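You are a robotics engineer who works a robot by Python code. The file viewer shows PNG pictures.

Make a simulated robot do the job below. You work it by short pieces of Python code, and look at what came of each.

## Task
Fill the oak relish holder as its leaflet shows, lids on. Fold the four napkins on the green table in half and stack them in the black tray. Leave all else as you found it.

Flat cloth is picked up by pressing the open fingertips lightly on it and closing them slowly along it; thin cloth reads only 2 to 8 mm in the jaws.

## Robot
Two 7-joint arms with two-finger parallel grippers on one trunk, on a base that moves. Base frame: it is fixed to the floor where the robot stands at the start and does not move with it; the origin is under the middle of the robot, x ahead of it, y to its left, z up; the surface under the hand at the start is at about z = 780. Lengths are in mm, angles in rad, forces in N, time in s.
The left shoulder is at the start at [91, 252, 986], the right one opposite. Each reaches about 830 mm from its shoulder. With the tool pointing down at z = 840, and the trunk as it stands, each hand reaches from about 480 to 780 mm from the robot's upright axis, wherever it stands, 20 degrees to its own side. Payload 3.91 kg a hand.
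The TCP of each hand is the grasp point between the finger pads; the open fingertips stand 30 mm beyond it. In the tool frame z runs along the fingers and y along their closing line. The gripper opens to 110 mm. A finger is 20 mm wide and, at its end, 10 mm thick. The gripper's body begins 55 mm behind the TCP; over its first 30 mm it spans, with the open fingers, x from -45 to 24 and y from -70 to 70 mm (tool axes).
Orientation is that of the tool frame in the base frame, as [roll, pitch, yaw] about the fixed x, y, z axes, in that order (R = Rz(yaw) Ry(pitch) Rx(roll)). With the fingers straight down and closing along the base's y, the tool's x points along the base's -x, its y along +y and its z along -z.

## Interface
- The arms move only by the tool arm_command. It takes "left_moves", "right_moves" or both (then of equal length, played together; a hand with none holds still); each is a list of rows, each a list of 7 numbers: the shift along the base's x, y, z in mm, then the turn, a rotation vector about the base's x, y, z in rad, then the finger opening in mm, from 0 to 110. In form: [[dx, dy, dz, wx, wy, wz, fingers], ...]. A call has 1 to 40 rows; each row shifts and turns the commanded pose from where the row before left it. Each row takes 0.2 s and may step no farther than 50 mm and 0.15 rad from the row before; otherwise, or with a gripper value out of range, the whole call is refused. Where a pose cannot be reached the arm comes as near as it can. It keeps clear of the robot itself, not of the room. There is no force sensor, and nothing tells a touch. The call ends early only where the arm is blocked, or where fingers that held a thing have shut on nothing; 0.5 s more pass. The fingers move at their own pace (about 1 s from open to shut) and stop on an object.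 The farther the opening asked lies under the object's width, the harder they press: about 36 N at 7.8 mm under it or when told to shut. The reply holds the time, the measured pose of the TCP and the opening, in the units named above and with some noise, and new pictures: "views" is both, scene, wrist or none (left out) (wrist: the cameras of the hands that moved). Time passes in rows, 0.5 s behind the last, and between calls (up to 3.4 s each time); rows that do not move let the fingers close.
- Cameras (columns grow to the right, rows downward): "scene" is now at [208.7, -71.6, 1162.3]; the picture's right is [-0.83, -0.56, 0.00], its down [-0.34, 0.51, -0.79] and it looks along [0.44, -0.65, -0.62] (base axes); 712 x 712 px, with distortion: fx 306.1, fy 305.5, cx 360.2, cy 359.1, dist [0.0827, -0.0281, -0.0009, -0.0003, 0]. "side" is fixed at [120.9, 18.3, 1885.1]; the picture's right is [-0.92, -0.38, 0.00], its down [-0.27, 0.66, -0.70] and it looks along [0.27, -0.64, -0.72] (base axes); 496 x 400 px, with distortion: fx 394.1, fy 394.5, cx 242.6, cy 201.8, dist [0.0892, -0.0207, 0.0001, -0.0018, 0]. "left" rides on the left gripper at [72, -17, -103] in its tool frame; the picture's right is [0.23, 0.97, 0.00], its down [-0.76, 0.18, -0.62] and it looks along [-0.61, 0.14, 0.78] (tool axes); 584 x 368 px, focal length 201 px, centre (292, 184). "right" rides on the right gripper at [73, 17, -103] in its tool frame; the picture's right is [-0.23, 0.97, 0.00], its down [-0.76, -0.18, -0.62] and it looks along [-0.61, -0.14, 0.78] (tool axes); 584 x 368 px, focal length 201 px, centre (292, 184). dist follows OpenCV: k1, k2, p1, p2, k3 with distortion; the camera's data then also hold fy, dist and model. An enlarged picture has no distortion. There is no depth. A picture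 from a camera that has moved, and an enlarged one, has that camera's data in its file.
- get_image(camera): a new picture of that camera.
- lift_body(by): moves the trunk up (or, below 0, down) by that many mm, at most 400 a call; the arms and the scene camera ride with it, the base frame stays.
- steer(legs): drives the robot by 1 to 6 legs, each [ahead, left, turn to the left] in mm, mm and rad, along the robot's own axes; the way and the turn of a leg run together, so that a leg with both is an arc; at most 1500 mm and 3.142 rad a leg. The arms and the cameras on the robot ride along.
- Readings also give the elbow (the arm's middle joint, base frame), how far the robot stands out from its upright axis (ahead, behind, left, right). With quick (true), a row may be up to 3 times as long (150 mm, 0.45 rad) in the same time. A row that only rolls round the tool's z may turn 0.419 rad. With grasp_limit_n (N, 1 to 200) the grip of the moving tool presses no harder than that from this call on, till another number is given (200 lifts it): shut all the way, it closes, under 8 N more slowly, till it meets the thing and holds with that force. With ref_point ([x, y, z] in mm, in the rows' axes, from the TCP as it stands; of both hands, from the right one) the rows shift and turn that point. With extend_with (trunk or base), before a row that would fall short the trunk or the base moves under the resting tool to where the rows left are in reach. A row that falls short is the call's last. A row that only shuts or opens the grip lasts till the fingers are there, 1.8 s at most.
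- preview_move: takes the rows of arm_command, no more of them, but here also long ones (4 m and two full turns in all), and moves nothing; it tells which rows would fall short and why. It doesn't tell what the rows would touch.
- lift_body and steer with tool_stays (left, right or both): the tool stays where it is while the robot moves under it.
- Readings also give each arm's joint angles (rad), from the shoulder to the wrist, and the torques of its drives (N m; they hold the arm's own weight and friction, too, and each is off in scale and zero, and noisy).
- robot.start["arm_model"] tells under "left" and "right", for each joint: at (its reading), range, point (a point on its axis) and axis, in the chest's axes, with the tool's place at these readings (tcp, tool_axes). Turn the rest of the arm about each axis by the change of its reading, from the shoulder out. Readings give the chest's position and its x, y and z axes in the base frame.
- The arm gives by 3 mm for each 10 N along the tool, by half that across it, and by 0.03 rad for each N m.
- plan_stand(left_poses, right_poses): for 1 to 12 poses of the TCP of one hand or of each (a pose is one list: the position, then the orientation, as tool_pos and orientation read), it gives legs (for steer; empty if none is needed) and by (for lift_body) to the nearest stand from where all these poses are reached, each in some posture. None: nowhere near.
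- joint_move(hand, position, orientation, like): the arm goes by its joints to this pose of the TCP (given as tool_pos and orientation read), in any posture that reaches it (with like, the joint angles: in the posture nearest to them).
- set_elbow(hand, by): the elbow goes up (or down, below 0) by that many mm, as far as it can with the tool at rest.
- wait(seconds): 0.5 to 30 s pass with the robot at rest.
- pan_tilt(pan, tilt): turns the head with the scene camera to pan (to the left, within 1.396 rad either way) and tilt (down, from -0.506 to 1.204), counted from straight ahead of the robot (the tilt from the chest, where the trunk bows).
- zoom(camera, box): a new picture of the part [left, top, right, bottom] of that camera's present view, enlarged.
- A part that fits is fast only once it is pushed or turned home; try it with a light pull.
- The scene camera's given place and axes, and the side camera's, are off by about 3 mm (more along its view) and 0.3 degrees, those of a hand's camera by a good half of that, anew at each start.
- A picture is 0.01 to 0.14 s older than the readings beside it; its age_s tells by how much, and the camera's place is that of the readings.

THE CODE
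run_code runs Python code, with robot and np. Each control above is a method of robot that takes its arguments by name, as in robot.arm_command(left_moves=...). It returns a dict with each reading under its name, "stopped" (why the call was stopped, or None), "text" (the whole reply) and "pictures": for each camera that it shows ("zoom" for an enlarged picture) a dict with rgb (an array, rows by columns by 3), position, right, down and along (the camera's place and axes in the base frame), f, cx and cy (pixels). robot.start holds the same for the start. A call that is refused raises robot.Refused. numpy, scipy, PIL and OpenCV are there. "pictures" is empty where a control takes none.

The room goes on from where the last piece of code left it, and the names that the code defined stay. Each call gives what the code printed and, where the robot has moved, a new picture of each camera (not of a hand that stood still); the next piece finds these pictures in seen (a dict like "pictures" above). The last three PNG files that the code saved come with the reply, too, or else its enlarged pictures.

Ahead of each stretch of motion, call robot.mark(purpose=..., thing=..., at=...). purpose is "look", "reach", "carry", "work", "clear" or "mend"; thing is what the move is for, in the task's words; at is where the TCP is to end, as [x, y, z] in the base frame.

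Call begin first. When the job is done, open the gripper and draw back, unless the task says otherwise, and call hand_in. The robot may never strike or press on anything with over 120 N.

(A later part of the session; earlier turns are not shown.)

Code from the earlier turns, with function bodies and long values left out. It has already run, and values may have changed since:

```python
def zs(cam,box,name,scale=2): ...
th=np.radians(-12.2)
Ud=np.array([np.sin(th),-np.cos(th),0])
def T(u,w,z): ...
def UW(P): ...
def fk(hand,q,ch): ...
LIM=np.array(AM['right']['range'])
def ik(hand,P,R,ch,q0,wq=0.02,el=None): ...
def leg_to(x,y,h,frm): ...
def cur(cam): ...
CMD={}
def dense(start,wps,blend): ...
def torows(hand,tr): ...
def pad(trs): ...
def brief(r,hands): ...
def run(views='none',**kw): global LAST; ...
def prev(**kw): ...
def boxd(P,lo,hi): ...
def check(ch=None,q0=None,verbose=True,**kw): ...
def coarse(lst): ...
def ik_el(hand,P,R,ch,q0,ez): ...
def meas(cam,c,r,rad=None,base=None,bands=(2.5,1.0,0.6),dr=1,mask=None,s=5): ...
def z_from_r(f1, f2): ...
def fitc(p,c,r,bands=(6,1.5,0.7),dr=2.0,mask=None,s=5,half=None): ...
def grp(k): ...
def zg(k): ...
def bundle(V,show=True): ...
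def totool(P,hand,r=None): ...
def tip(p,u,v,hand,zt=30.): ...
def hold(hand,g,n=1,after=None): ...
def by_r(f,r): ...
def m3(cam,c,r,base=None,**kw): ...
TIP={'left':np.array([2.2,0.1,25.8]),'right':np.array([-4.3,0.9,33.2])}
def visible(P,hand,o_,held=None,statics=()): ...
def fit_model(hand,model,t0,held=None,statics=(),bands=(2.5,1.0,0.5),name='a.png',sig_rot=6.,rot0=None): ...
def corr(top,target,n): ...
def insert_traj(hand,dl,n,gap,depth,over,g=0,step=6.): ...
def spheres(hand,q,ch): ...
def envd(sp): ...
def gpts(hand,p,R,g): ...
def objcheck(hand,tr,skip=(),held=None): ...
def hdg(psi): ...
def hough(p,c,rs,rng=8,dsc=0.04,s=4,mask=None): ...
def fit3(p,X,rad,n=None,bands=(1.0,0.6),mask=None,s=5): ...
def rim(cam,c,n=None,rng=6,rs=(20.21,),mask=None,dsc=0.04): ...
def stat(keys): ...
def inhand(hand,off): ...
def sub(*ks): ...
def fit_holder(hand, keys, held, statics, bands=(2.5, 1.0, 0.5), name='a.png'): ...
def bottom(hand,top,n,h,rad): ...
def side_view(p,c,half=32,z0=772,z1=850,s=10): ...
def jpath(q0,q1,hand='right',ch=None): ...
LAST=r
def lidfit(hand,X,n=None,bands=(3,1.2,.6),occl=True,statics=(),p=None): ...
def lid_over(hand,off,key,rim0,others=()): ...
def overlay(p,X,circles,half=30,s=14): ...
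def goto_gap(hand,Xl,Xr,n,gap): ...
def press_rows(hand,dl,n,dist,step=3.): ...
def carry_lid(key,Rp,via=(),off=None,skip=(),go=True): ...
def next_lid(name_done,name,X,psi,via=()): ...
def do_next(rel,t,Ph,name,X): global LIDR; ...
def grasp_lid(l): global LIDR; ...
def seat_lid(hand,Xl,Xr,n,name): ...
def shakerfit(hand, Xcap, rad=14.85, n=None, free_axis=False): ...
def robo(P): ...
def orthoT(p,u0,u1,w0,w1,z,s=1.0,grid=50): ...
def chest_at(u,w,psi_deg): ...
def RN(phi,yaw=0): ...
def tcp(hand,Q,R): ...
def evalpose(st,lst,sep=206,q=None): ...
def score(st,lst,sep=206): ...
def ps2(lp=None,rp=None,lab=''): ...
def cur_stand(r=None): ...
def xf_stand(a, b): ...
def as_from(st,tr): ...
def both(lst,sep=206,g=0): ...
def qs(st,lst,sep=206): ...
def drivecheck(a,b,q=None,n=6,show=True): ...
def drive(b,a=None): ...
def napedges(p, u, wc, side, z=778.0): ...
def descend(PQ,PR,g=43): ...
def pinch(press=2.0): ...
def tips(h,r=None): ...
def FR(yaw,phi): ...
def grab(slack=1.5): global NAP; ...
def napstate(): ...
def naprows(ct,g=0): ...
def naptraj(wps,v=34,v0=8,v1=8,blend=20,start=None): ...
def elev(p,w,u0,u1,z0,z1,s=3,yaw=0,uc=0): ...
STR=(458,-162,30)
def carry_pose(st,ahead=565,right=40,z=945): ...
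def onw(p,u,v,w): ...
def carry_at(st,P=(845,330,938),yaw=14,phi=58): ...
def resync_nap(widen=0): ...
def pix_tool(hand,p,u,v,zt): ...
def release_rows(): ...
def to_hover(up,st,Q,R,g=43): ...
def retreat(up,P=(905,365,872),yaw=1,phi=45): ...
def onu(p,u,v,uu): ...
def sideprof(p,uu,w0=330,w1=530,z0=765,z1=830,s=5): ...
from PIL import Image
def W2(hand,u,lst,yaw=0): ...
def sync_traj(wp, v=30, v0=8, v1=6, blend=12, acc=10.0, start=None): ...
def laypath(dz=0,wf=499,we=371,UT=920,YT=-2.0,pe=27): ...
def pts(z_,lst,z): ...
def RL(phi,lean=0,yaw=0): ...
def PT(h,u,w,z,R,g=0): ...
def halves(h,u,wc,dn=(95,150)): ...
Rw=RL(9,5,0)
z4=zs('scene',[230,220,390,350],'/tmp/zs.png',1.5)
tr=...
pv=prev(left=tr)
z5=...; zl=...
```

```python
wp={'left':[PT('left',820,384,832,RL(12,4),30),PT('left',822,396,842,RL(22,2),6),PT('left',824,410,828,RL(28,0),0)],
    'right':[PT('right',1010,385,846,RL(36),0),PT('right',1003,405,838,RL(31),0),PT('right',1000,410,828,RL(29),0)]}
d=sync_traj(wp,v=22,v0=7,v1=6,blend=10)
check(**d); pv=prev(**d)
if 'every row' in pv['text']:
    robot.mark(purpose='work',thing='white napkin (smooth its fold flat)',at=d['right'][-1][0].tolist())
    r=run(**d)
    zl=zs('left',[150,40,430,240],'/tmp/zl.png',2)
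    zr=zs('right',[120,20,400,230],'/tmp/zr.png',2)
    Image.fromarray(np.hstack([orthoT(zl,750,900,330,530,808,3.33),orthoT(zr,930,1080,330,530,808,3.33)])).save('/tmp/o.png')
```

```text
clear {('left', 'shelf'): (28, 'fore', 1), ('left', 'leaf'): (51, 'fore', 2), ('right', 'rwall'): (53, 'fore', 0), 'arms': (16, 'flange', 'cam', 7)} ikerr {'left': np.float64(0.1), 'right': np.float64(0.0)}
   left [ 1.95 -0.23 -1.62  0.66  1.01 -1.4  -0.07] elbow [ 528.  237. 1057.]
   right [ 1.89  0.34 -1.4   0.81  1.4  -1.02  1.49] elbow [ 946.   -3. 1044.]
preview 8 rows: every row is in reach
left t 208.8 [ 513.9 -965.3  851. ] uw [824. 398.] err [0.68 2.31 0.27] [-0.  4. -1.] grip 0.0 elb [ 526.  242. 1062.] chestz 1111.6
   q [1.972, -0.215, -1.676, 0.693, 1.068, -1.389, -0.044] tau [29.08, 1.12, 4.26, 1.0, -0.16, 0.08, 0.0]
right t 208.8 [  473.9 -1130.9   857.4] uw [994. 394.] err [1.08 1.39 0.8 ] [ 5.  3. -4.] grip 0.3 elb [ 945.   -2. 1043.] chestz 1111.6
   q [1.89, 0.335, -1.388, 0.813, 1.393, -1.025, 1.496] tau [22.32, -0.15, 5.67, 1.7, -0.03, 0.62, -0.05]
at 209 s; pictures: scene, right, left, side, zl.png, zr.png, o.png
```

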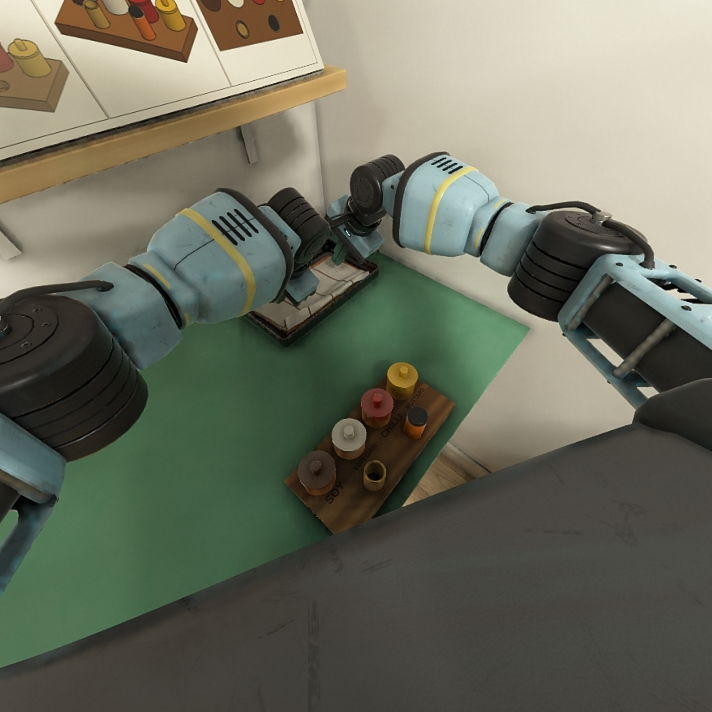

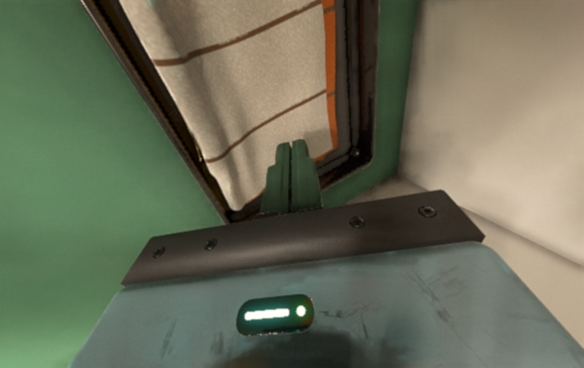

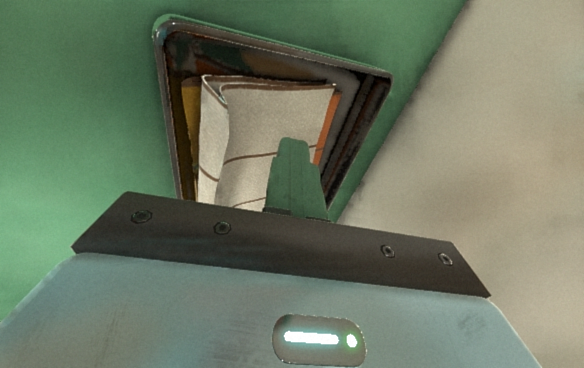

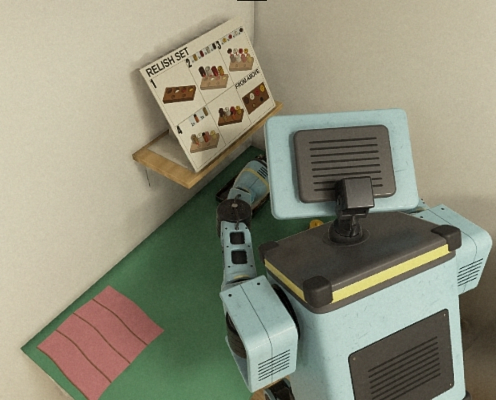

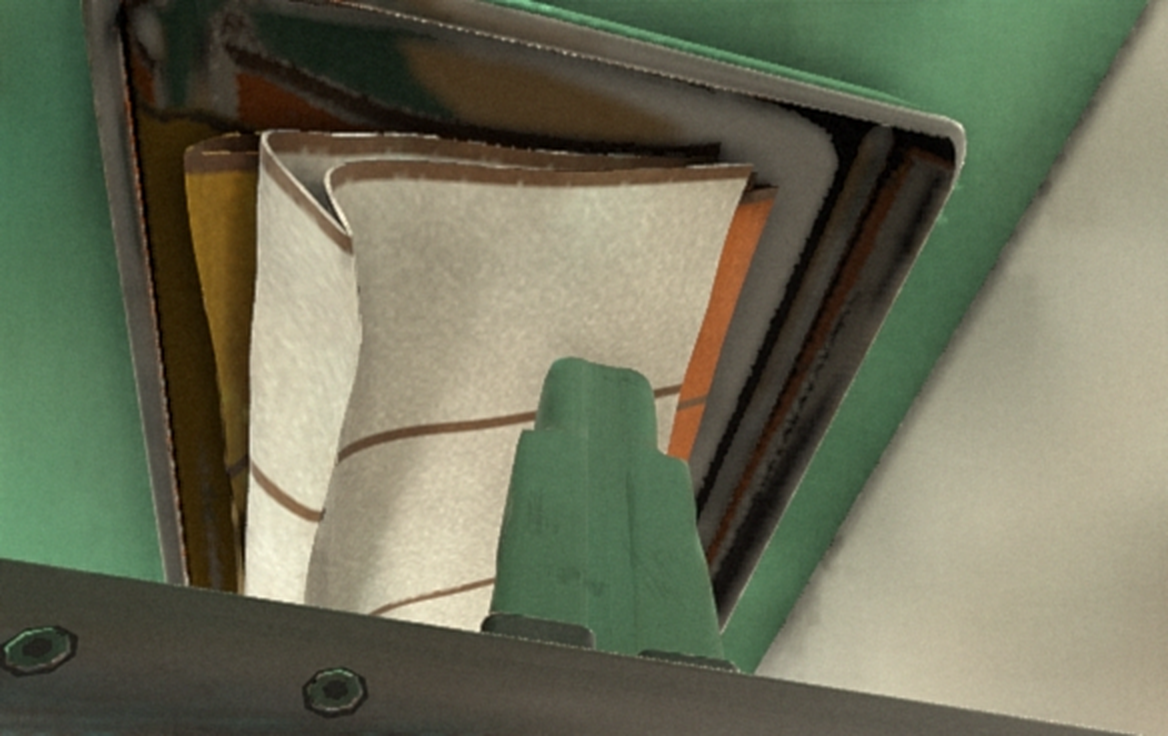

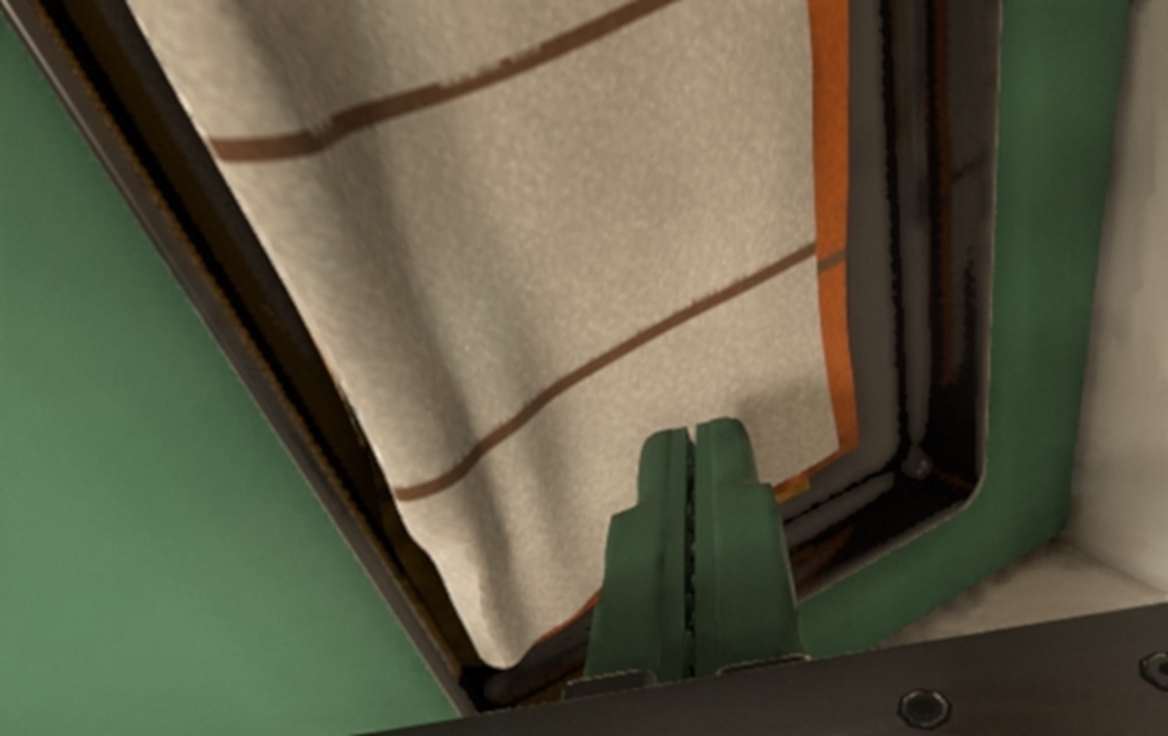

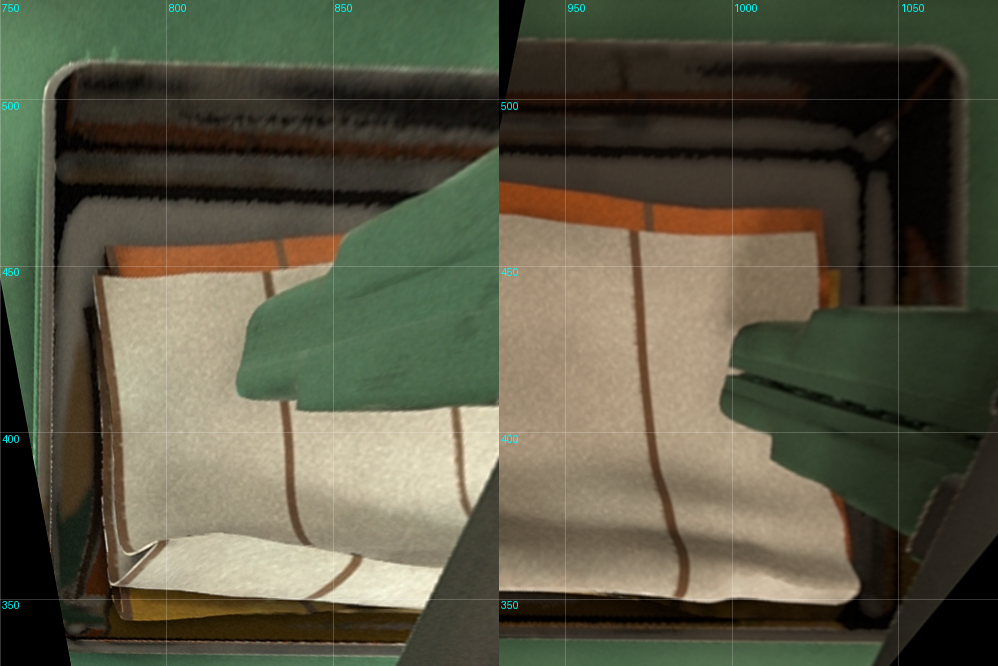

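```python
wp={'left':W2('left',821,[(396,810,27,0),(379,807.5,22,0),(365,806,16,0),(360,804.5,14,0)]),
    'right':W2('right',1004,[(403,810,27,0),(388,807.5,22,0),(376,806,17,0),(372,804.5,15,0)])}
d=sync_traj(wp,v=16,v0=7,v1=4,blend=8,acc=5.)
check(**d); pv=prev(**d)
for h in d:
    U=np.array([UW(x) for x in gpts(h,*d[h][-1])]); print(h,'min w below 814',U[U[:,2]<814][:,1].min().round(1), 'min z',U[:,2].min().round(1))
if 'every row' in pv['text']:
    r=run(**d)
    zl=zs('left',[170,40,430,230],'/tmp/zl.png',2)
    zr=zs('right',[150,0,410,200],'/tmp/zr.png',2)
    z5=zs('scene',[230,220,390,350],'/tmp/zs.png',1.2)
```

```text
clear {('left', 'shelf'): (62, 'fore', 0), ('left', 'table'): (64, 'body', 2), ('right', 'shelf'): (67, 'wrist', 8), 'arms': (18, 'flange', 'cam', 0)} ikerr {'left': np.float64(0.0), 'right': np.float64(0.0)}
   left [ 1.91 -0.21 -1.54  0.7   1.16 -1.45 -0.1 ] elbow [ 524.  240. 1046.]
   right [ 1.91  0.27 -1.43  0.67  1.43 -1.24  1.43] elbow [ 928.   14. 1048.]
preview 9 rows: every row is in reach
left min w below 814 347.9 min z 802.1
right min w below 814 359.8 min z 801.9
left t 211.0 [ 470.7 -953.5  829.4] uw [821. 353.] err [-0.01  1.85 -0.11] [-2. -2.  1.] grip 0.0 elb [ 521.  244. 1048.] chestz 1111.6
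   q [1.92, -0.199, -1.566, 0.723, 1.185, -1.447, -0.08] tau [28.86, 0.39, 4.5, 1.32, -0.02, 0.01, -0.04]
right t 211.0 [  442.8 -1128.4   837. ] uw [998. 363.] err [0.71 1.34 0.66] [-2.  2.  2.] grip 0.3 elb [ 928.   15. 1048.] chestz 1111.6
   q [1.909, 0.265, -1.415, 0.67, 1.414, -1.243, 1.428] tau [22.71, -0.31, 4.86, 1.44, 0.03, 0.34, -0.02]
at 211 s; pictures: scene, right, left, side, zl.png, zr.png, zs.png
```

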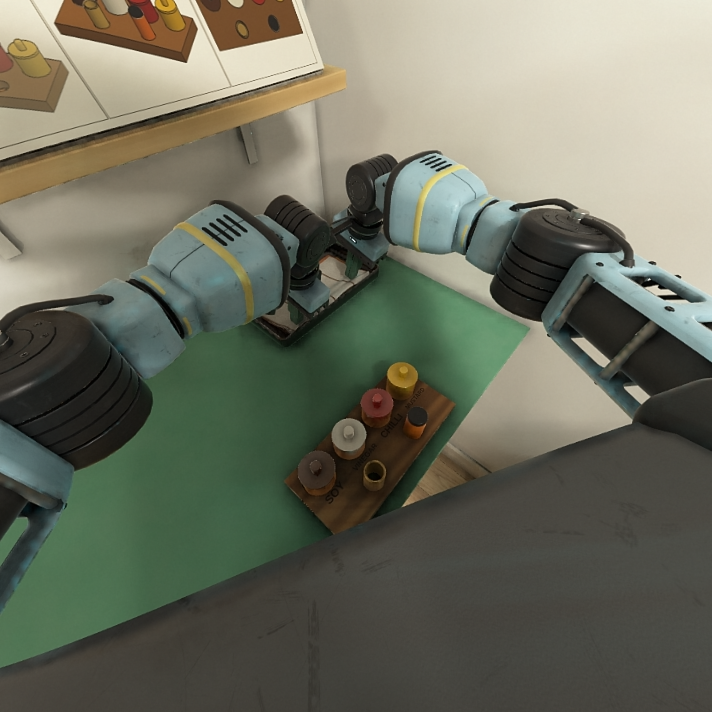

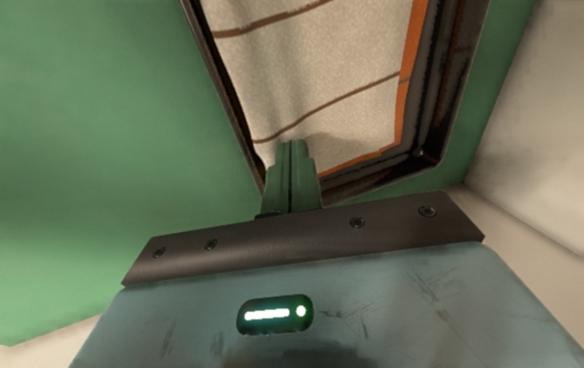

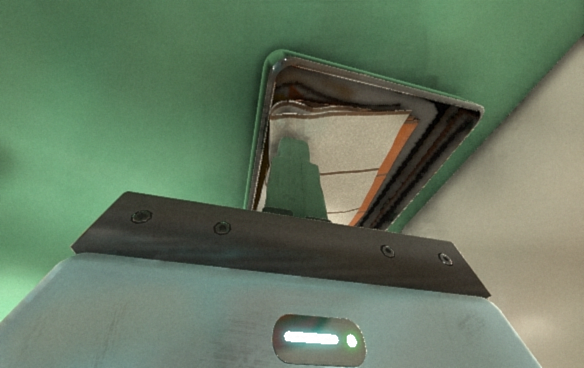

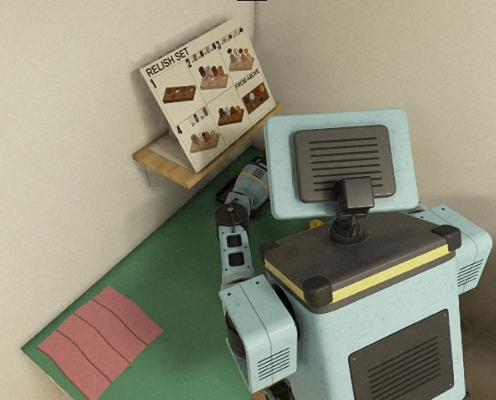

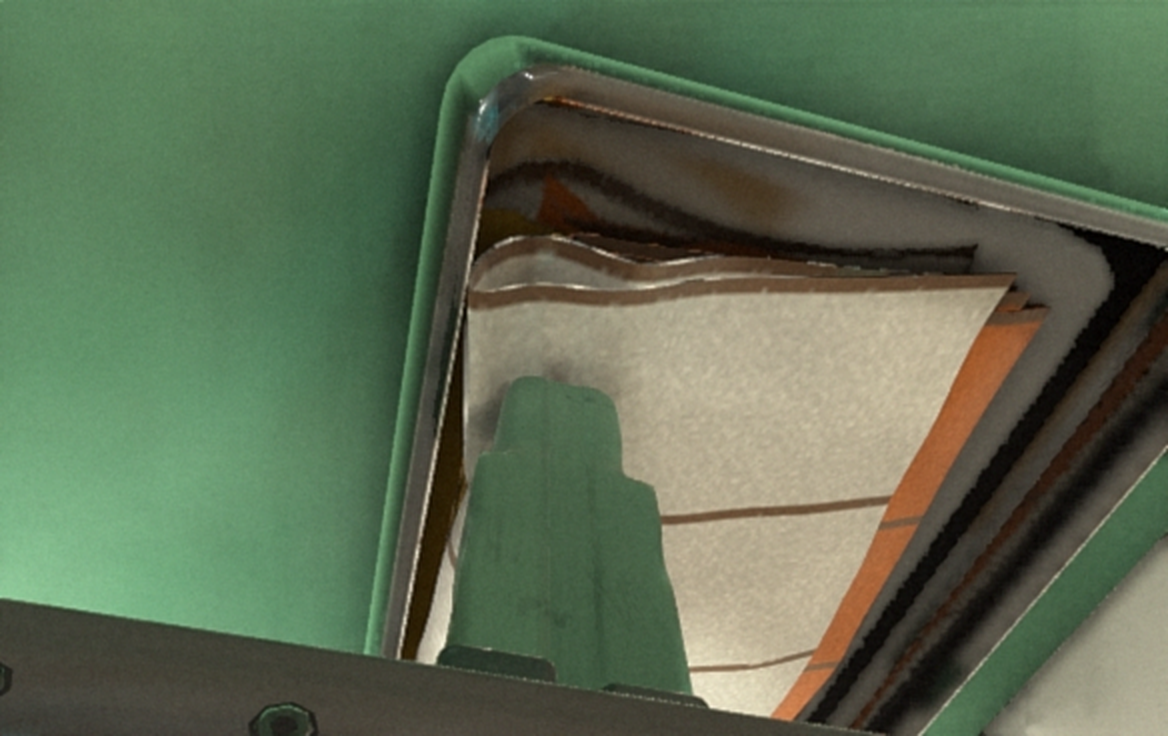

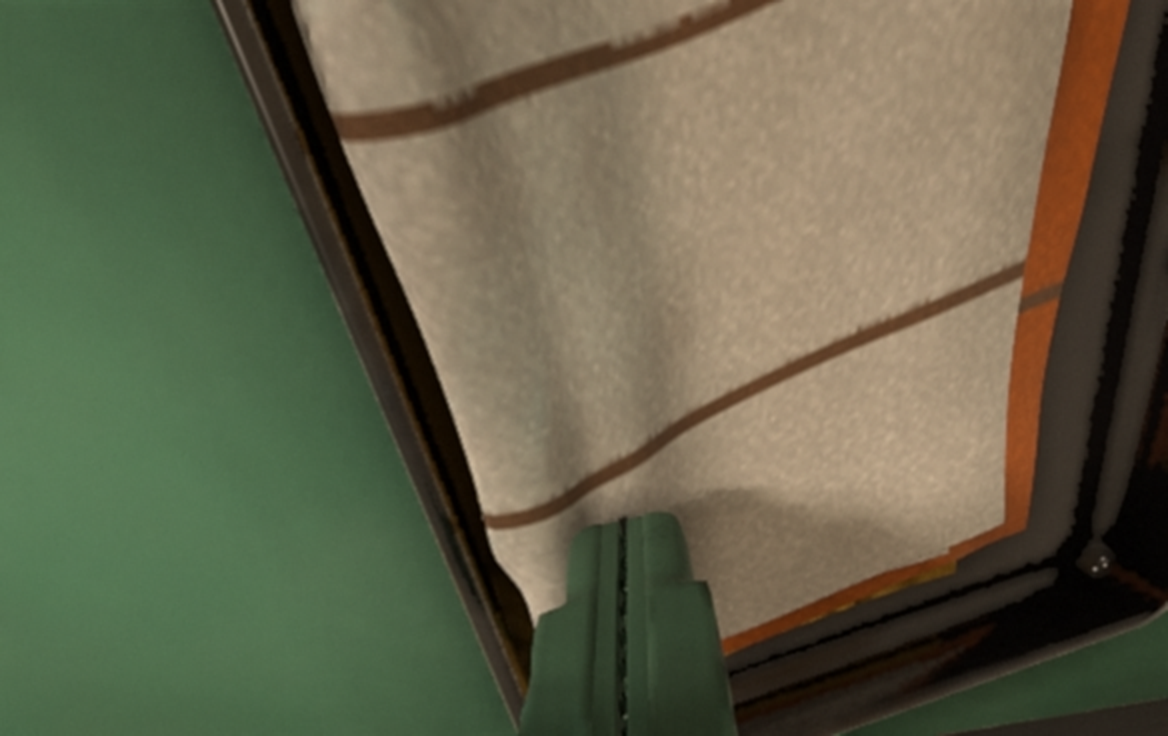

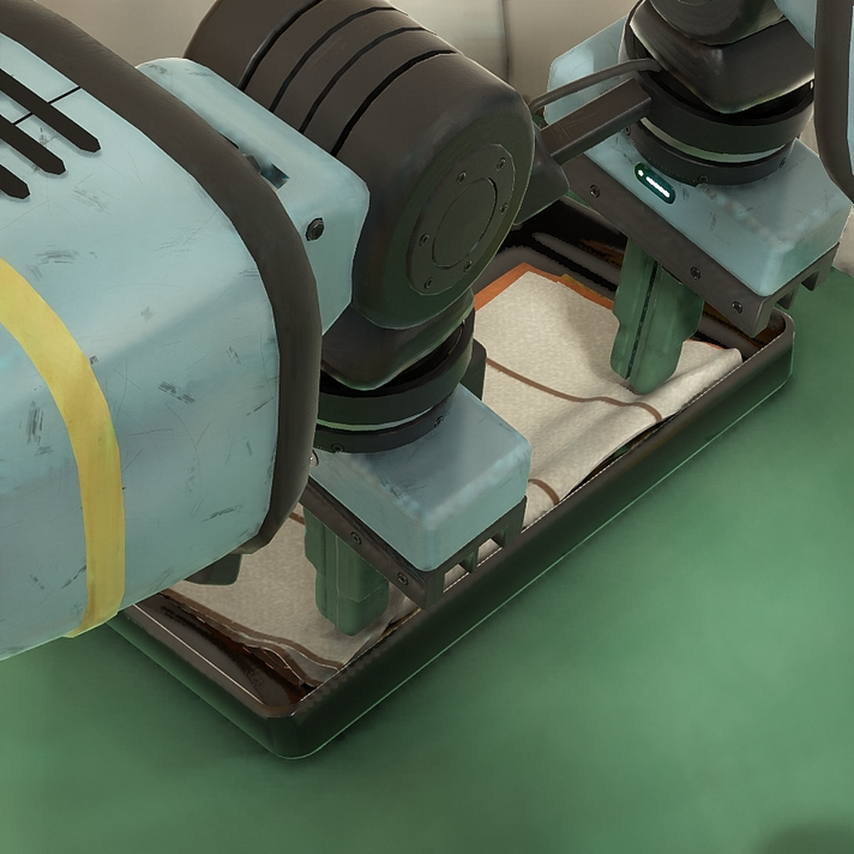

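```python
lstP=[(149,444,830,10),(149,444,779,0),(149,444,930,30)]
for st_ in ((310,-130,-10),(330,-135,-12),(345,-135,-8),(345,-135,-12),(355,-135,-14),(340,-150,-12)):
    print(st_,qs(st_,lstP,214),score(st_,lstP,214))
SP=(345,-137,-12)
def pair(u,w,z,yaw,phi,sep=212,g=43):
    F=FR(yaw,phi); return {h:(tcp(h,T(u,w,z)+F@(sg*sep/2*Ud),RN(phi,yaw)),RN(phi,yaw),g) for h,sg in(('left',-1),('right',1))}
def liftto(pz,show=True):
    wp={h:W2(h,u,[(w+2,818,p,0)])+W2(h,u,[(w,845,28,15)])+[pz[h]] for h,u,w,p in(('left',819,360,16),('right',1006,372,17))}
    return sync_traj(wp,v=36,v0=7,v1=10,blend=14)
for cand in ((860,290,865,10,35),(850,280,865,20,35),(850,290,865,30,35),(830,270,865,30,30),(870,270,865,15,30)):
    print(cand); d=liftto(pair(*cand)); qq=check(verbose=False,**d); drivecheck(cur_stand(),SP,qq,n=12)
    Rz,tt=xf_stand(cur_stand(),SP); print('  at SP',{h:UW(Rz@(d[h][-1][0]+d[h][-1][1]@TIP[h])+tt).round().tolist() for h in d})
```

```text
(310, -130, -10) ({'left': (0.59, 6, 0), 'right': (0.07, 6, 0)}, {'rshelf': 50}) ({'rshelf': 50}, 0, np.float64(1.23), np.float64(0.16))
(330, -135, -12) ({'left': (0.59, 6, 0), 'right': (0.06, 6, 0)}, {'rshelf': 50}) ({'rshelf': 51}, 0, np.float64(1.13), np.float64(0.14))
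(345, -135, -8) ({'left': (0.6, 6, 0), 'right': (0.11, 6, 0)}, {'rshelf': 53}) ({'rshelf': 54}, 0, np.float64(1.03), np.float64(-0.01))
(345, -135, -12) ({'left': (0.59, 6, 0), 'right': (0.06, 6, 0)}, {'rshelf': 51}) ({'rshelf': 51}, 0, np.float64(1.13), np.float64(0.1))
(355, -135, -14) ({'left': (0.59, 6, 0), 'right': (0.04, 6, 0)}, {'rshelf': 50}) ({'rshelf': 51}, 0, np.float64(1.06), np.float64(0.12))
(340, -150, -12) ({'left': (0.59, 6, 0), 'right': (0.1, 6, 0)}, {'rshelf': 52}) ({'rshelf': 54}, 0, np.float64(1.02), np.float64(0.1))
(860, 290, 865, 10, 35)
clear {('left', 'shelf'): (32, 'upper', 8), ('left', 'leaf'): (57, 'fore', 7), ('right', 'shelf'): (65, 'wrist', 0), ('right', 'rwall'): (41, 'fore', 8), 'arms': (24, 'flange', 'cam', 4)} ikerr {'left': np.float64(0.0), 'right': np.float64(0.0)}
drive [ 11.76 121.46   0.74] [[452.0, -162.0, 27.0], [443.0, -156.0, 23.0], [434.0, -152.0, 20.0], [425.0, -148.0, 16.0], [415.0, -144.0, 13.0], [406.0, -141.0, 9.0], [396.0, -139.0, 6.0], [386.0, -137.0, 2.0], [375.0, -136.0, -1.0], [365.0, -136.0, -5.0], [355.0, -136.0, -8.0], [345.0, -137.0, -12.0]] {('left', 'shelf'): (40, 'fore'), ('left', 'leaf'): (65, 'fore'), ('right', 'shelf'): (6, 'fore'), ('right', 'leaf'): (32, 'fore'), ('right', 'rwall'): (51, 'upper'), ('right', 'bwall'): (52, 'body')}
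  at SP {'left': [243.0, 413.0, 865.0], 'right': [422.0, 527.0, 865.0]}
(850, 280, 865, 20, 35)
clear {('left', 'shelf'): (28, 'fore', 8), ('left', 'leaf'): (55, 'fore', 7), ('right', 'shelf'): (65, 'wrist', 0), ('right', 'rwall'): (39, 'upper', 9), 'arms': (22, 'flange', 'cam', 4)} ikerr {'left': np.float64(0.0), 'right': np.float64(0.0)}
drive [ 11.76 121.46   0.74] [[452.0, -162.0, 27.0], [443.0, -156.0, 23.0], [434.0, -152.0, 20.0], [425.0, -148.0, 16.0], [415.0, -144.0, 13.0], [406.0, -141.0, 9.0], [396.0, -139.0, 6.0], [386.0, -137.0, 2.0], [375.0, -136.0, -1.0], [365.0, -136.0, -5.0], [355.0, -136.0, -8.0], [345.0, -137.0, -12.0]] {('left', 'shelf'): (38, 'fore'), ('left', 'leaf'): (64, 'fore'), ('right', 'shelf'): (15, 'fore'), ('right', 'leaf'): (40, 'fore'), ('right', 'rwall'): (49, 'upper')}
  at SP {'left': [233.0, 416.0, 865.0], 'right': [429.0, 496.0, 865.0]}
(850, 290, 865, 30, 35)
clear {('left', 'shelf'): (23, 'fore', 8), ('left', 'leaf'): (48, 'fore', 7), ('right', 'shelf'): (64, 'wrist', 0), ('right', 'rwall'): (44, 'upper', 9), 'arms': (27, 'flange', 'cam', 4)} ikerr {'left': np.float64(0.0), 'right': np.float64(0.0)}
drive [ 11.76 121.46   0.74] [[452.0, -162.0, 27.0], [443.0, -156.0, 23.0], [434.0, -152.0, 20.0], [425.0, -148.0, 16.0], [415.0, -144.0, 13.0], [406.0, -141.0, 9.0], [396.0, -139.0, 6.0], [386.0, -137.0, 2.0], [375.0, -136.0, -1.0], [365.0, -136.0, -5.0], [355.0, -136.0, -8.0], [345.0, -137.0, -12.0]] {('left', 'shelf'): (29, 'fore'), ('left', 'leaf'): (55, 'fore'), ('right', 'shelf'): (20, 'fore'), ('right', 'leaf'): (45, 'fore'), ('right', 'rwall'): (55, 'upper')}
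  at SP {'left': [221.0, 441.0, 865.0], 'right': [428.0, 486.0, 865.0]}
(830, 270, 865, 30, 30)
clear {('left', 'shelf'): (24, 'fore', 7), ('left', 'leaf'): (50, 'fore', 6), ('right', 'shelf'): (64, 'wrist', 0), ('right', 'rwall'): (44, 'upper', 8), 'arms': (25, 'flange', 'cam', 4)} ikerr {'left': np.float64(0.0), 'right': np.float64(0.0)}
drive [ 11.76 121.46   0.74] [[452.0, -162.0, 27.0], [443.0, -156.0, 23.0], [434.0, -152.0, 20.0], [425.0, -148.0, 16.0], [415.0, -144.0, 13.0], [406.0, -141.0, 9.0], [396.0, -139.0, 6.0], [386.0, -137.0, 2.0], [375.0, -136.0, -1.0], [365.0, -136.0, -5.0], [355.0, -136.0, -8.0], [345.0, -137.0, -12.0]] {('left', 'shelf'): (32, 'fore'), ('left', 'leaf'): (56, 'fore'), ('right', 'shelf'): (19, 'fore'), ('right', 'leaf'): (43, 'fore'), ('right', 'rwall'): (56, 'fore')}
  at SP {'left': [220.0, 412.0, 865.0], 'right': [427.0, 458.0, 865.0]}
(870, 270, 865, 15, 30)
clear {('left', 'shelf'): (33, 'upper', 7), ('left', 'leaf'): (56, 'fore', 7), ('right', 'shelf'): (64, 'wrist', 0), ('right', 'rwall'): (37, 'fore', 8), 'arms': (21, 'flange', 'cam', 4)} ikerr {'left': np.float64(0.0), 'right': np.float64(0.0)}
drive [ 11.76 121.46   0.74] [[452.0, -162.0, 27.0], [443.0, -156.0, 23.0], [434.0, -152.0, 20.0], [425.0, -148.0, 16.0], [415.0, -144.0, 13.0], [406.0, -141.0, 9.0], [396.0, -139.0, 6.0], [386.0, -137.0, 2.0], [375.0, -136.0, -1.0], [365.0, -136.0, -5.0], [355.0, -136.0, -8.0], [345.0, -137.0, -12.0]] {('left', 'shelf'): (38, 'fore'), ('left', 'leaf'): (62, 'fore'), ('right', 'shelf'): (-3, 'fore'), ('right', 'leaf'): (23, 'fore'), ('right', 'rwall'): (47, 'fore'), ('right', 'bwall'): (61, 'body')}
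  at SP {'left': [259.0, 413.0, 865.0], 'right': [447.0, 511.0, 865.0]}
at 211 s; pictures: none, as the robot has not moved
```

```python
def drivemin(a,b,q,n=8):
    best={}; x0=T(a[0],a[1],0); x1=T(b[0],b[1],0); h0=th-np.radians(a[2]); h1=th-np.radians(b[2]); L=leg_to(x1[0],x1[1],h1,(x0[0],x0[1],h0)); x,y,h=x0[0],x0[1],h0
    for i in range(n*5+1):
        if i%5==0:
            uw=UW([x,y,0]); ch=chest_at(uw[0],uw[1],np.degrees(th-h))
            for hd_ in q:
                sp=spheres(hd_,q[hd_],ch); p,R,_,_=fk(hd_,q[hd_],ch); sp.append((p+30*R[:,2],25,'tip'))
                for k,v in envd(sp).items():
                    if k!='table' and ((hd_,k) not in best or v[0]<best[hd_,k][0]): best[hd_,k]=v
        hm=h+L[2]/(n*10); x+=(L[0]*np.cos(hm)-L[1]*np.sin(hm))/(n*5); y+=(L[0]*np.sin(hm)+L[1]*np.cos(hm))/(n*5); h+=L[2]/(n*5)
    return best
import itertools,time
qT={'left':np.array([2.224,-0.065,-1.868,1.527,0.787,-1.747,0.435]),'right':np.array([1.702,0.89,-1.192,1.794,0.813,-0.768,2.224])}
def search(SPx,zs_,phis,sep=214,top=5):
    ch=chest_at(*STR); out=[]
    for u,w,z,yaw,phi in itertools.product((820,850,880),(250,280,310),zs_,(10,22,34),phis):
        pz=pair(u,w,z,yaw,phi,sep); q={}; e=0; lim=9
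        for h in pz:
            q[h],e1,er,_=ik(h,pz[h][0],pz[h][1],ch,qT[h].copy()); e=max(e,e1); lim=min(lim,np.minimum(q[h]-LIM[:,0],LIM[:,1]-q[h]).min())
        if e>1: continue
        b=drivemin(STR,SPx,q,6); m=min(v[0] for v in b.values()); out.append((m,(u,w,z,yaw,phi),round(lim,2),{k:v for k,v in b.items() if v[0]<45}))
    out.sort(key=lambda x:-x[0])
    for x in out[:top]: print(x)
t0=time.time(); SP=(345,-140,-8)
search(SP,(855,),(48,)); print(time.time()-t0); search(SP,(940,),(62,72))
```

```text
(37, (880, 280, 855, 10, 48), np.float64(0.32), {('left', 'shelf'): (37, 'upper'), ('right', 'rwall'): (38, 'fore')})
(35, (820, 250, 855, 34, 48), np.float64(0.2), {('left', 'shelf'): (35, 'fore')})
(35, (880, 250, 855, 10, 48), np.float64(0.27), {('right', 'rwall'): (35, 'fore')})
(33, (850, 250, 855, 10, 48), np.float64(0.25), {('left', 'shelf'): (33, 'fore'), ('right', 'rwall'): (37, 'fore')})
(32, (880, 310, 855, 10, 48), np.float64(0.35), {('left', 'shelf'): (32, 'fore'), ('right', 'rwall'): (43, 'fore'), ('right', 'bwall'): (38, 'tip')})
2.410717248916626
(55, (820, 310, 940, 10, 72), np.float64(0.22), {})
(50, (850, 310, 940, 10, 72), np.float64(0.22), {})
(49, (820, 250, 940, 22, 72), np.float64(0.1), {})
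(49, (820, 280, 940, 10, 72), np.float64(0.2), {})
(46, (850, 280, 940, 10, 72), np.float64(0.19), {})
at 211 s; pictures: none, as the robot has not moved
```

```python
for cand in ((870,295,882,10,56),(860,300,885,10,60)):
    d=liftto(pair(*cand)); qq=check(verbose=False,**d); print(cand,drivemin(cur_stand(),SP,qq,12))
    for h in d:
        G=np.array([UW(x) for row in d[h] for x in gpts(h,*row)]); print(h,'holder dist',boxd(G,np.array([600,22,0]),np.array([880,148,862])).min().round())
d=liftto(pair(860,300,885,10,60)); pv=prev(**d)
if 'every row' in pv['text']:
    robot.mark(purpose='clear',thing='white napkin',at=d['right'][-1][0].tolist())
    r=run(**d)
    zl=zs('left',[150,30,400,200],'/tmp/zl.png',2)
    zr=zs('right',[150,0,410,200],'/tmp/zr.png',2)
    print(drivemin(cur_stand(),SP,{h:np.array(LAST[h+'_joint angles']) for h in CMD},12))
```

```text
clear {('left', 'shelf'): (34, 'upper', 9), ('left', 'leaf'): (56, 'fore', 9), ('right', 'shelf'): (64, 'wrist', 0), ('right', 'rwall'): (39, 'upper', 9), 'arms': (27, 'flange', 'cam', 0)} ikerr {'left': np.float64(0.0), 'right': np.float64(0.0)}
(870, 295, 882, 10, 56) {('left', 'shelf'): (34, 'fore'), ('left', 'leaf'): (56, 'fore'), ('left', 'rwall'): (335, 'body'), ('left', 'bwall'): (140, 'tip'), ('right', 'shelf'): (62, 'fore'), ('right', 'leaf'): (88, 'fore'), ('right', 'rwall'): (39, 'fore'), ('right', 'bwall'): (51, 'tip')}
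left holder dist 57.0
right holder dist 61.0
clear {('left', 'shelf'): (32, 'upper', 9), ('left', 'leaf'): (52, 'fore', 10), ('right', 'shelf'): (65, 'wrist', 0), ('right', 'rwall'): (43, 'fore', 8), 'arms': (27, 'flange', 'cam', 0)} ikerr {'left': np.float64(0.0), 'right': np.float64(0.0)}
(860, 300, 885, 10, 60) {('left', 'shelf'): (31, 'upper'), ('left', 'leaf'): (52, 'fore'), ('left', 'rwall'): (346, 'body'), ('left', 'bwall'): (141, 'tip'), ('right', 'shelf'): (76, 'fore'), ('right', 'leaf'): (101, 'fore'), ('right', 'rwall'): (43, 'fore'), ('right', 'bwall'): (54, 'tip')}
left holder dist 62.0
right holder dist 56.0
preview 11 rows: every row is in reach
left t 213.6 [ 429.9 -873.   898.2] uw [751. 296.] err [0.93 2.41 0.39] [-7.  2.  1.] grip 41.9 elb [ 479.  287. 1107.] chestz 1112.6
   q [2.135, -0.03, -1.948, 1.684, 0.682, -1.763, 0.59] tau [23.43, 1.85, 7.02, 0.04, -0.29, -0.24, -0.11]
right t 213.6 [  345.4 -1061.8   901.5] uw [954. 254.] err [0.38 1.3  0.68] [-0. -0.  2.] grip 41.5 elb [1032. -197. 1012.] chestz 1112.6
   q [1.614, 0.96, -1.312, 1.97, 0.469, -0.773, 2.553] tau [14.48, 2.78, 8.6, 2.42, -0.61, 0.49, -0.01]
{('left', 'shelf'): (30, 'upper'), ('left', 'leaf'): (51, 'upper'), ('left', 'rwall'): (349, 'body'), ('left', 'bwall'): (141, 'tip'), ('right', 'shelf'): (72, 'fore'), ('right', 'leaf'): (97, 'fore'), ('right', 'rwall'): (38, 'upper'), ('right', 'bwall'): (54, 'tip')}
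at 214 s; pictures: scene, right, left, side, zl.png, zr.png
```

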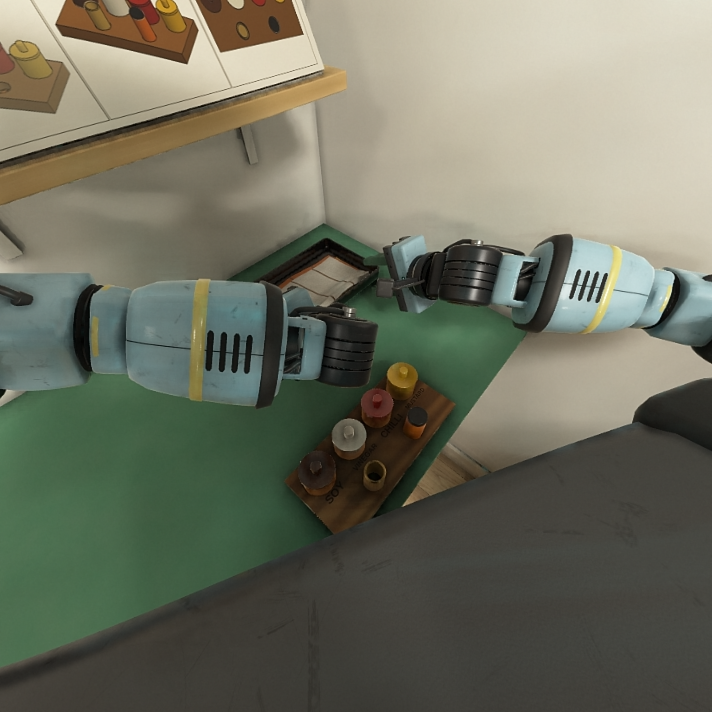

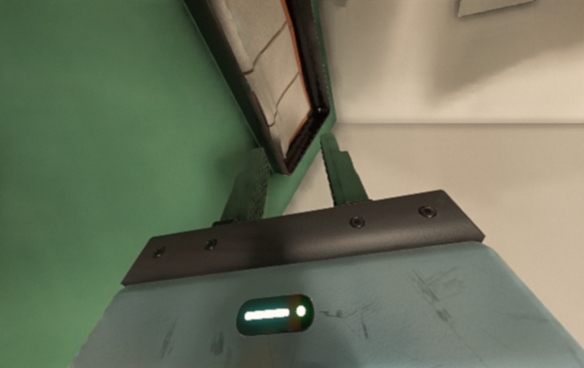

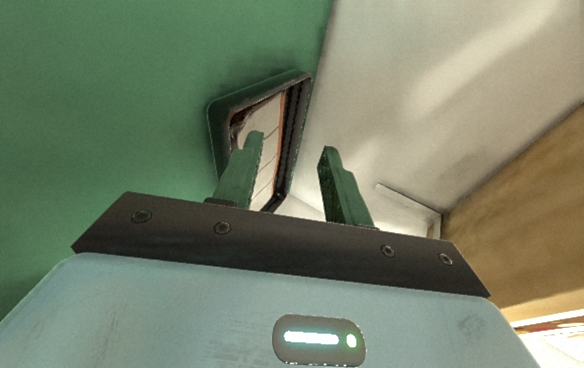

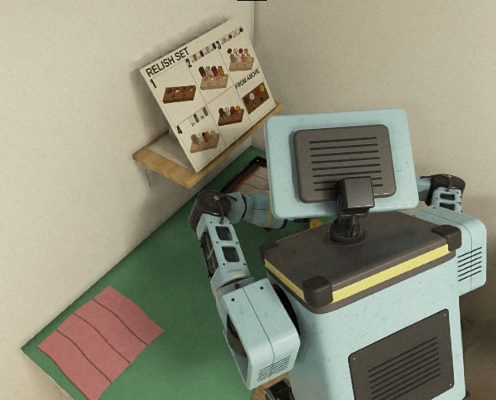

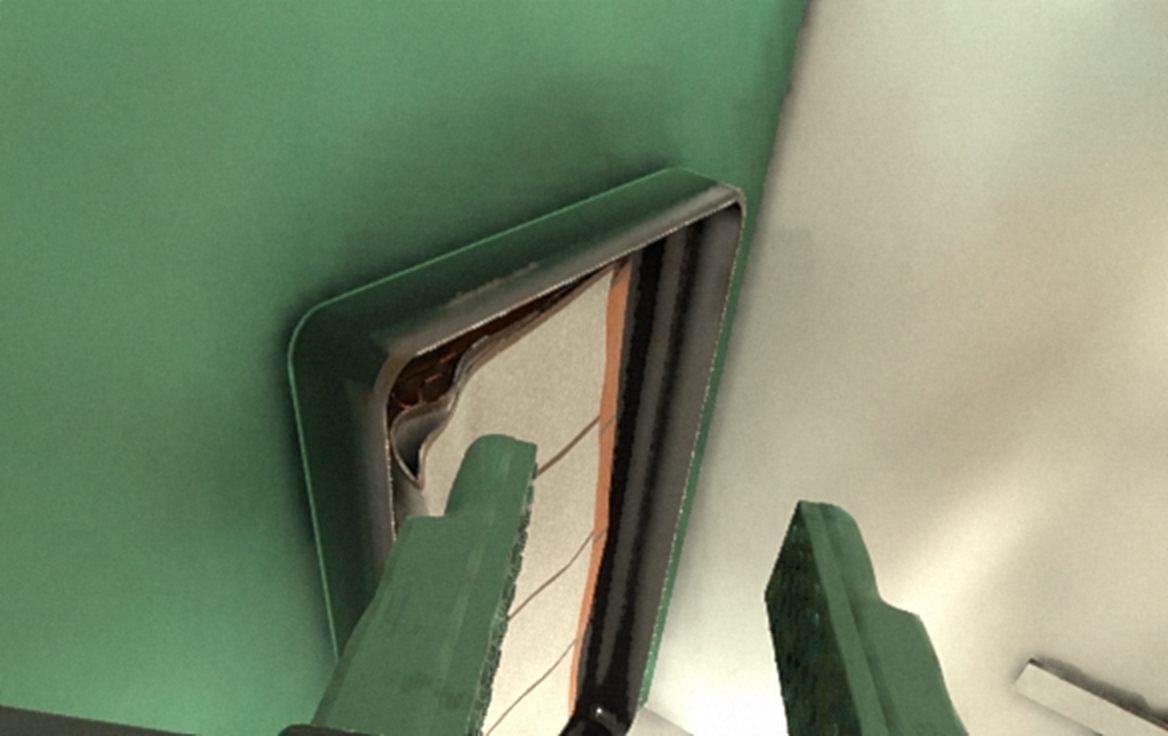

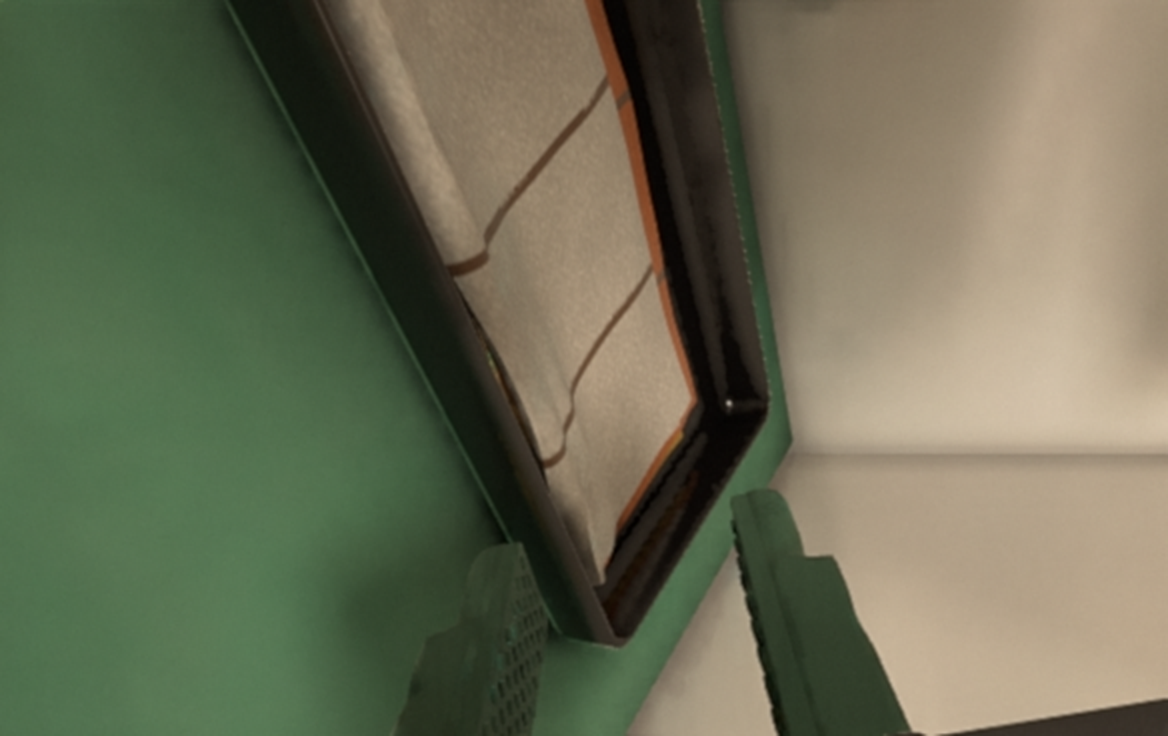

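```python
for uu in (786,789): print(uu,'crest',np.round(onu(zl,418/2,487/2,uu)),'heel',np.round(onu(zl,395/2,435/2,uu)),'top',np.round(onu(zl,455/2,400/2,uu)))
drivecheck(cur_stand(),SP,n=8)
robot.mark(purpose='reach',thing='pink napkin',at=tcp('right',T(256,444,830),RN(10)).tolist())
r=drive(SP)
print({h:UW(tips(h)).round(0) for h in CMD})
for h in CMD: CMD[h][2]=43
Image.fromarray(np.hstack([orthoT(cur('scene'),-30,330,280,620,778,1.5),orthoT(cur('left'),-30,330,280,620,778,1.5)])).save('/tmp/o.png')
```

```text
786 crest [786. 332. 819.] heel [786. 344. 801.] top [786. 365. 801.]
789 crest [789. 335. 816.] heel [789. 347. 798.] top [789. 369. 798.]
drive [  4.52 120.6    0.67] [[447.0, -160.0, 26.0], [434.0, -153.0, 21.0], [419.0, -148.0, 16.0], [405.0, -144.0, 11.0], [390.0, -141.0, 6.0], [375.0, -139.0, 2.0], [360.0, -139.0, -3.0], [345.0, -140.0, -8.0]] {('left', 'shelf'): (48, 'fore'), ('right', 'rwall'): (51, 'upper')}
stand [ 346.  -137.8   -8.1] None
left t 216.1 [ 634.3 -438.4  897.9] uw [283. 404.] err [0. 0. 0.] [0. 0. 0.] grip 41.9 elb [  76.  228. 1107.] chestz 1112.5
   q [2.133, -0.031, -1.948, 1.682, 0.684, -1.763, 0.588] tau [23.75, 2.19, 6.78, 0.33, -0.41, -0.29, -0.06]
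right t 216.1 [ 686.3 -638.2  901.9] uw [468. 497.] err [0. 0. 0.] [0. 0. 0.] grip 41.5 elb [ 810.  192. 1012.] chestz 1112.5
   q [1.616, 0.958, -1.312, 1.969, 0.473, -0.775, 2.55] tau [14.57, 2.8, 8.49, 2.34, -0.5, 0.5, 0.02]
{'left': array([271., 423., 885.]), 'right': array([457., 525., 886.])}
at 216 s; pictures: scene, right, left, side, o.png
```

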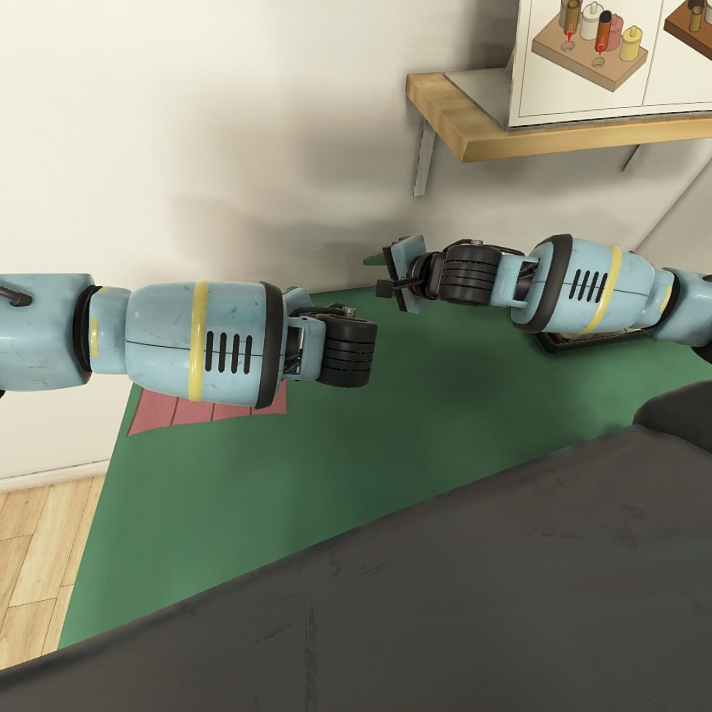

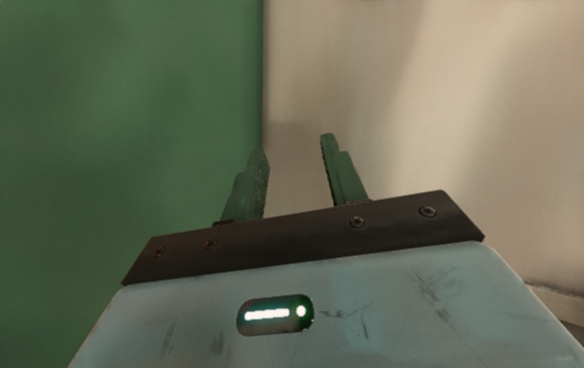

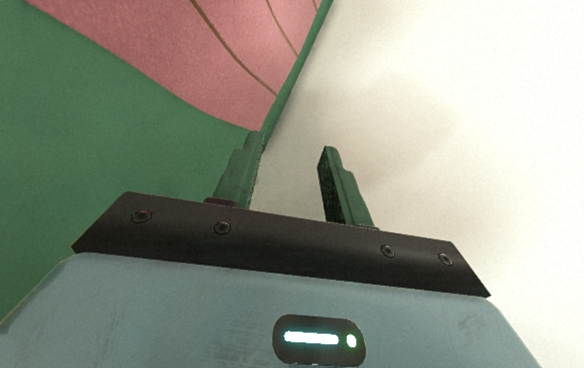

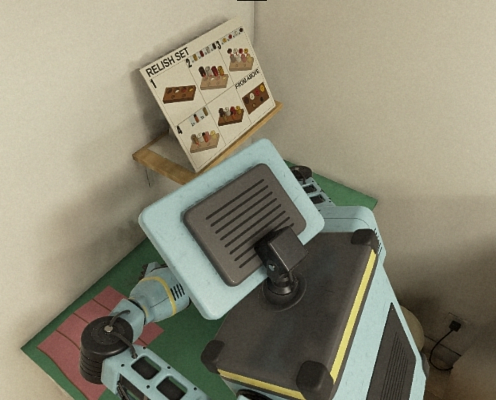

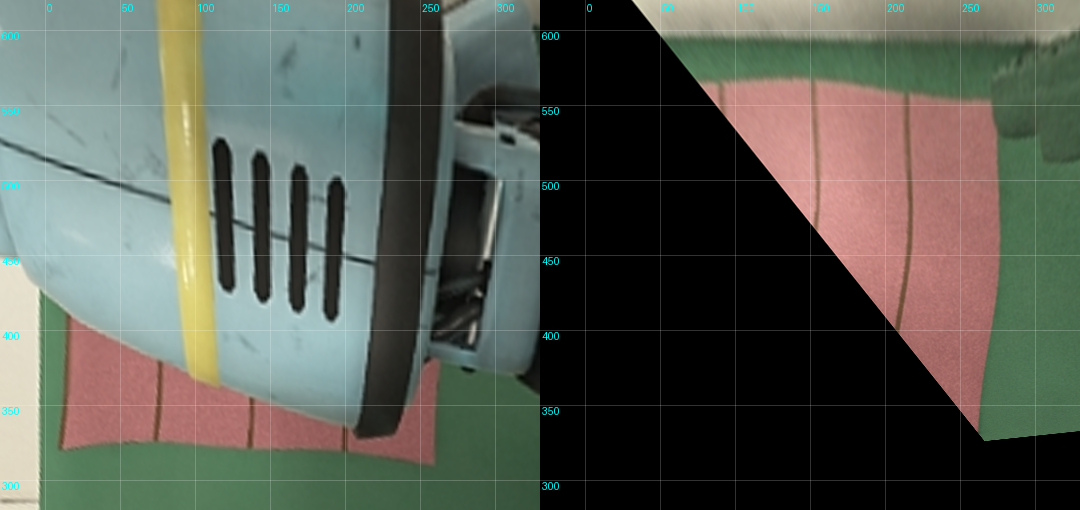

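```python
YP=2.5
wp={'left':[PT('left',130,440,868,RN(34,-8),43),PT('left',43,443,828,RN(4,YP),43)],'right':[PT('right',340,470,868,RN(34,-8),43),PT('right',259,439,828,RN(4,YP),43)]}
d=sync_traj(wp,v=44,v0=12,v1=10,blend=30,acc=14.); qq=check(**d); pv=prev(**d)
if 'every row' in pv['text']:
    r=run(**d)
    pl,pr_=cur('left'),cur('right')
    Image.fromarray(np.hstack([orthoT(pl,-10,170,290,600,778,2),orthoT(pr_,130,310,290,600,778,2)])).save('/tmp/o.png')
    mL=napedges(pl,45,443,-1); mR=napedges(pr_,255,438,1)
```

```text
clear {('right', 'shelf'): (40, 'fore', 3), ('right', 'leaf'): (68, 'fore', 3), 'arms': (50, 'flange', 'cam', 3)} ikerr {'left': np.float64(0.0), 'right': np.float64(0.0)}
   left [ 2.13  0.56 -1.83  1.34  1.62 -1.29 -0.98] elbow [-108.  167. 1108.]
   right [ 1.73  0.02 -1.15  1.17  1.01 -1.76  2.75] elbow [520. 275. 999.]
preview 11 rows: every row is in reach
left t 218.7 [ 720.9 -213.4  853.9] uw [ 45. 441.] err [ 0.39 -0.11  0.17] [ 1.  3. -3.] grip 41.9 elb [-105.  169. 1117.] chestz 1112.4
   q [2.164, 0.55, -1.888, 1.339, 1.665, -1.262, -0.986] tau [27.73, 1.43, 7.13, 0.02, 0.21, 0.0, -0.04]
right t 218.7 [ 670.8 -417.1  860.9] uw [255. 435.] err [-0.54 -0.15 -0.16] [-2.  1. -3.] grip 41.5 elb [ 525.  279. 1009.] chestz 1112.4
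   q [1.772, 0.038, -1.215, 1.169, 1.075, -1.723, 2.78] tau [20.76, -2.12, 6.21, 3.08, -0.15, 0.13, 0.06]
near 319.25 far 566.0 len 246.75 mid 442.625 edge u 18.75
near 310.5 far 564.25 len 253.75 mid 437.375 edge u 281.0
at 219 s; pictures: scene, right, left, side, o.png
```

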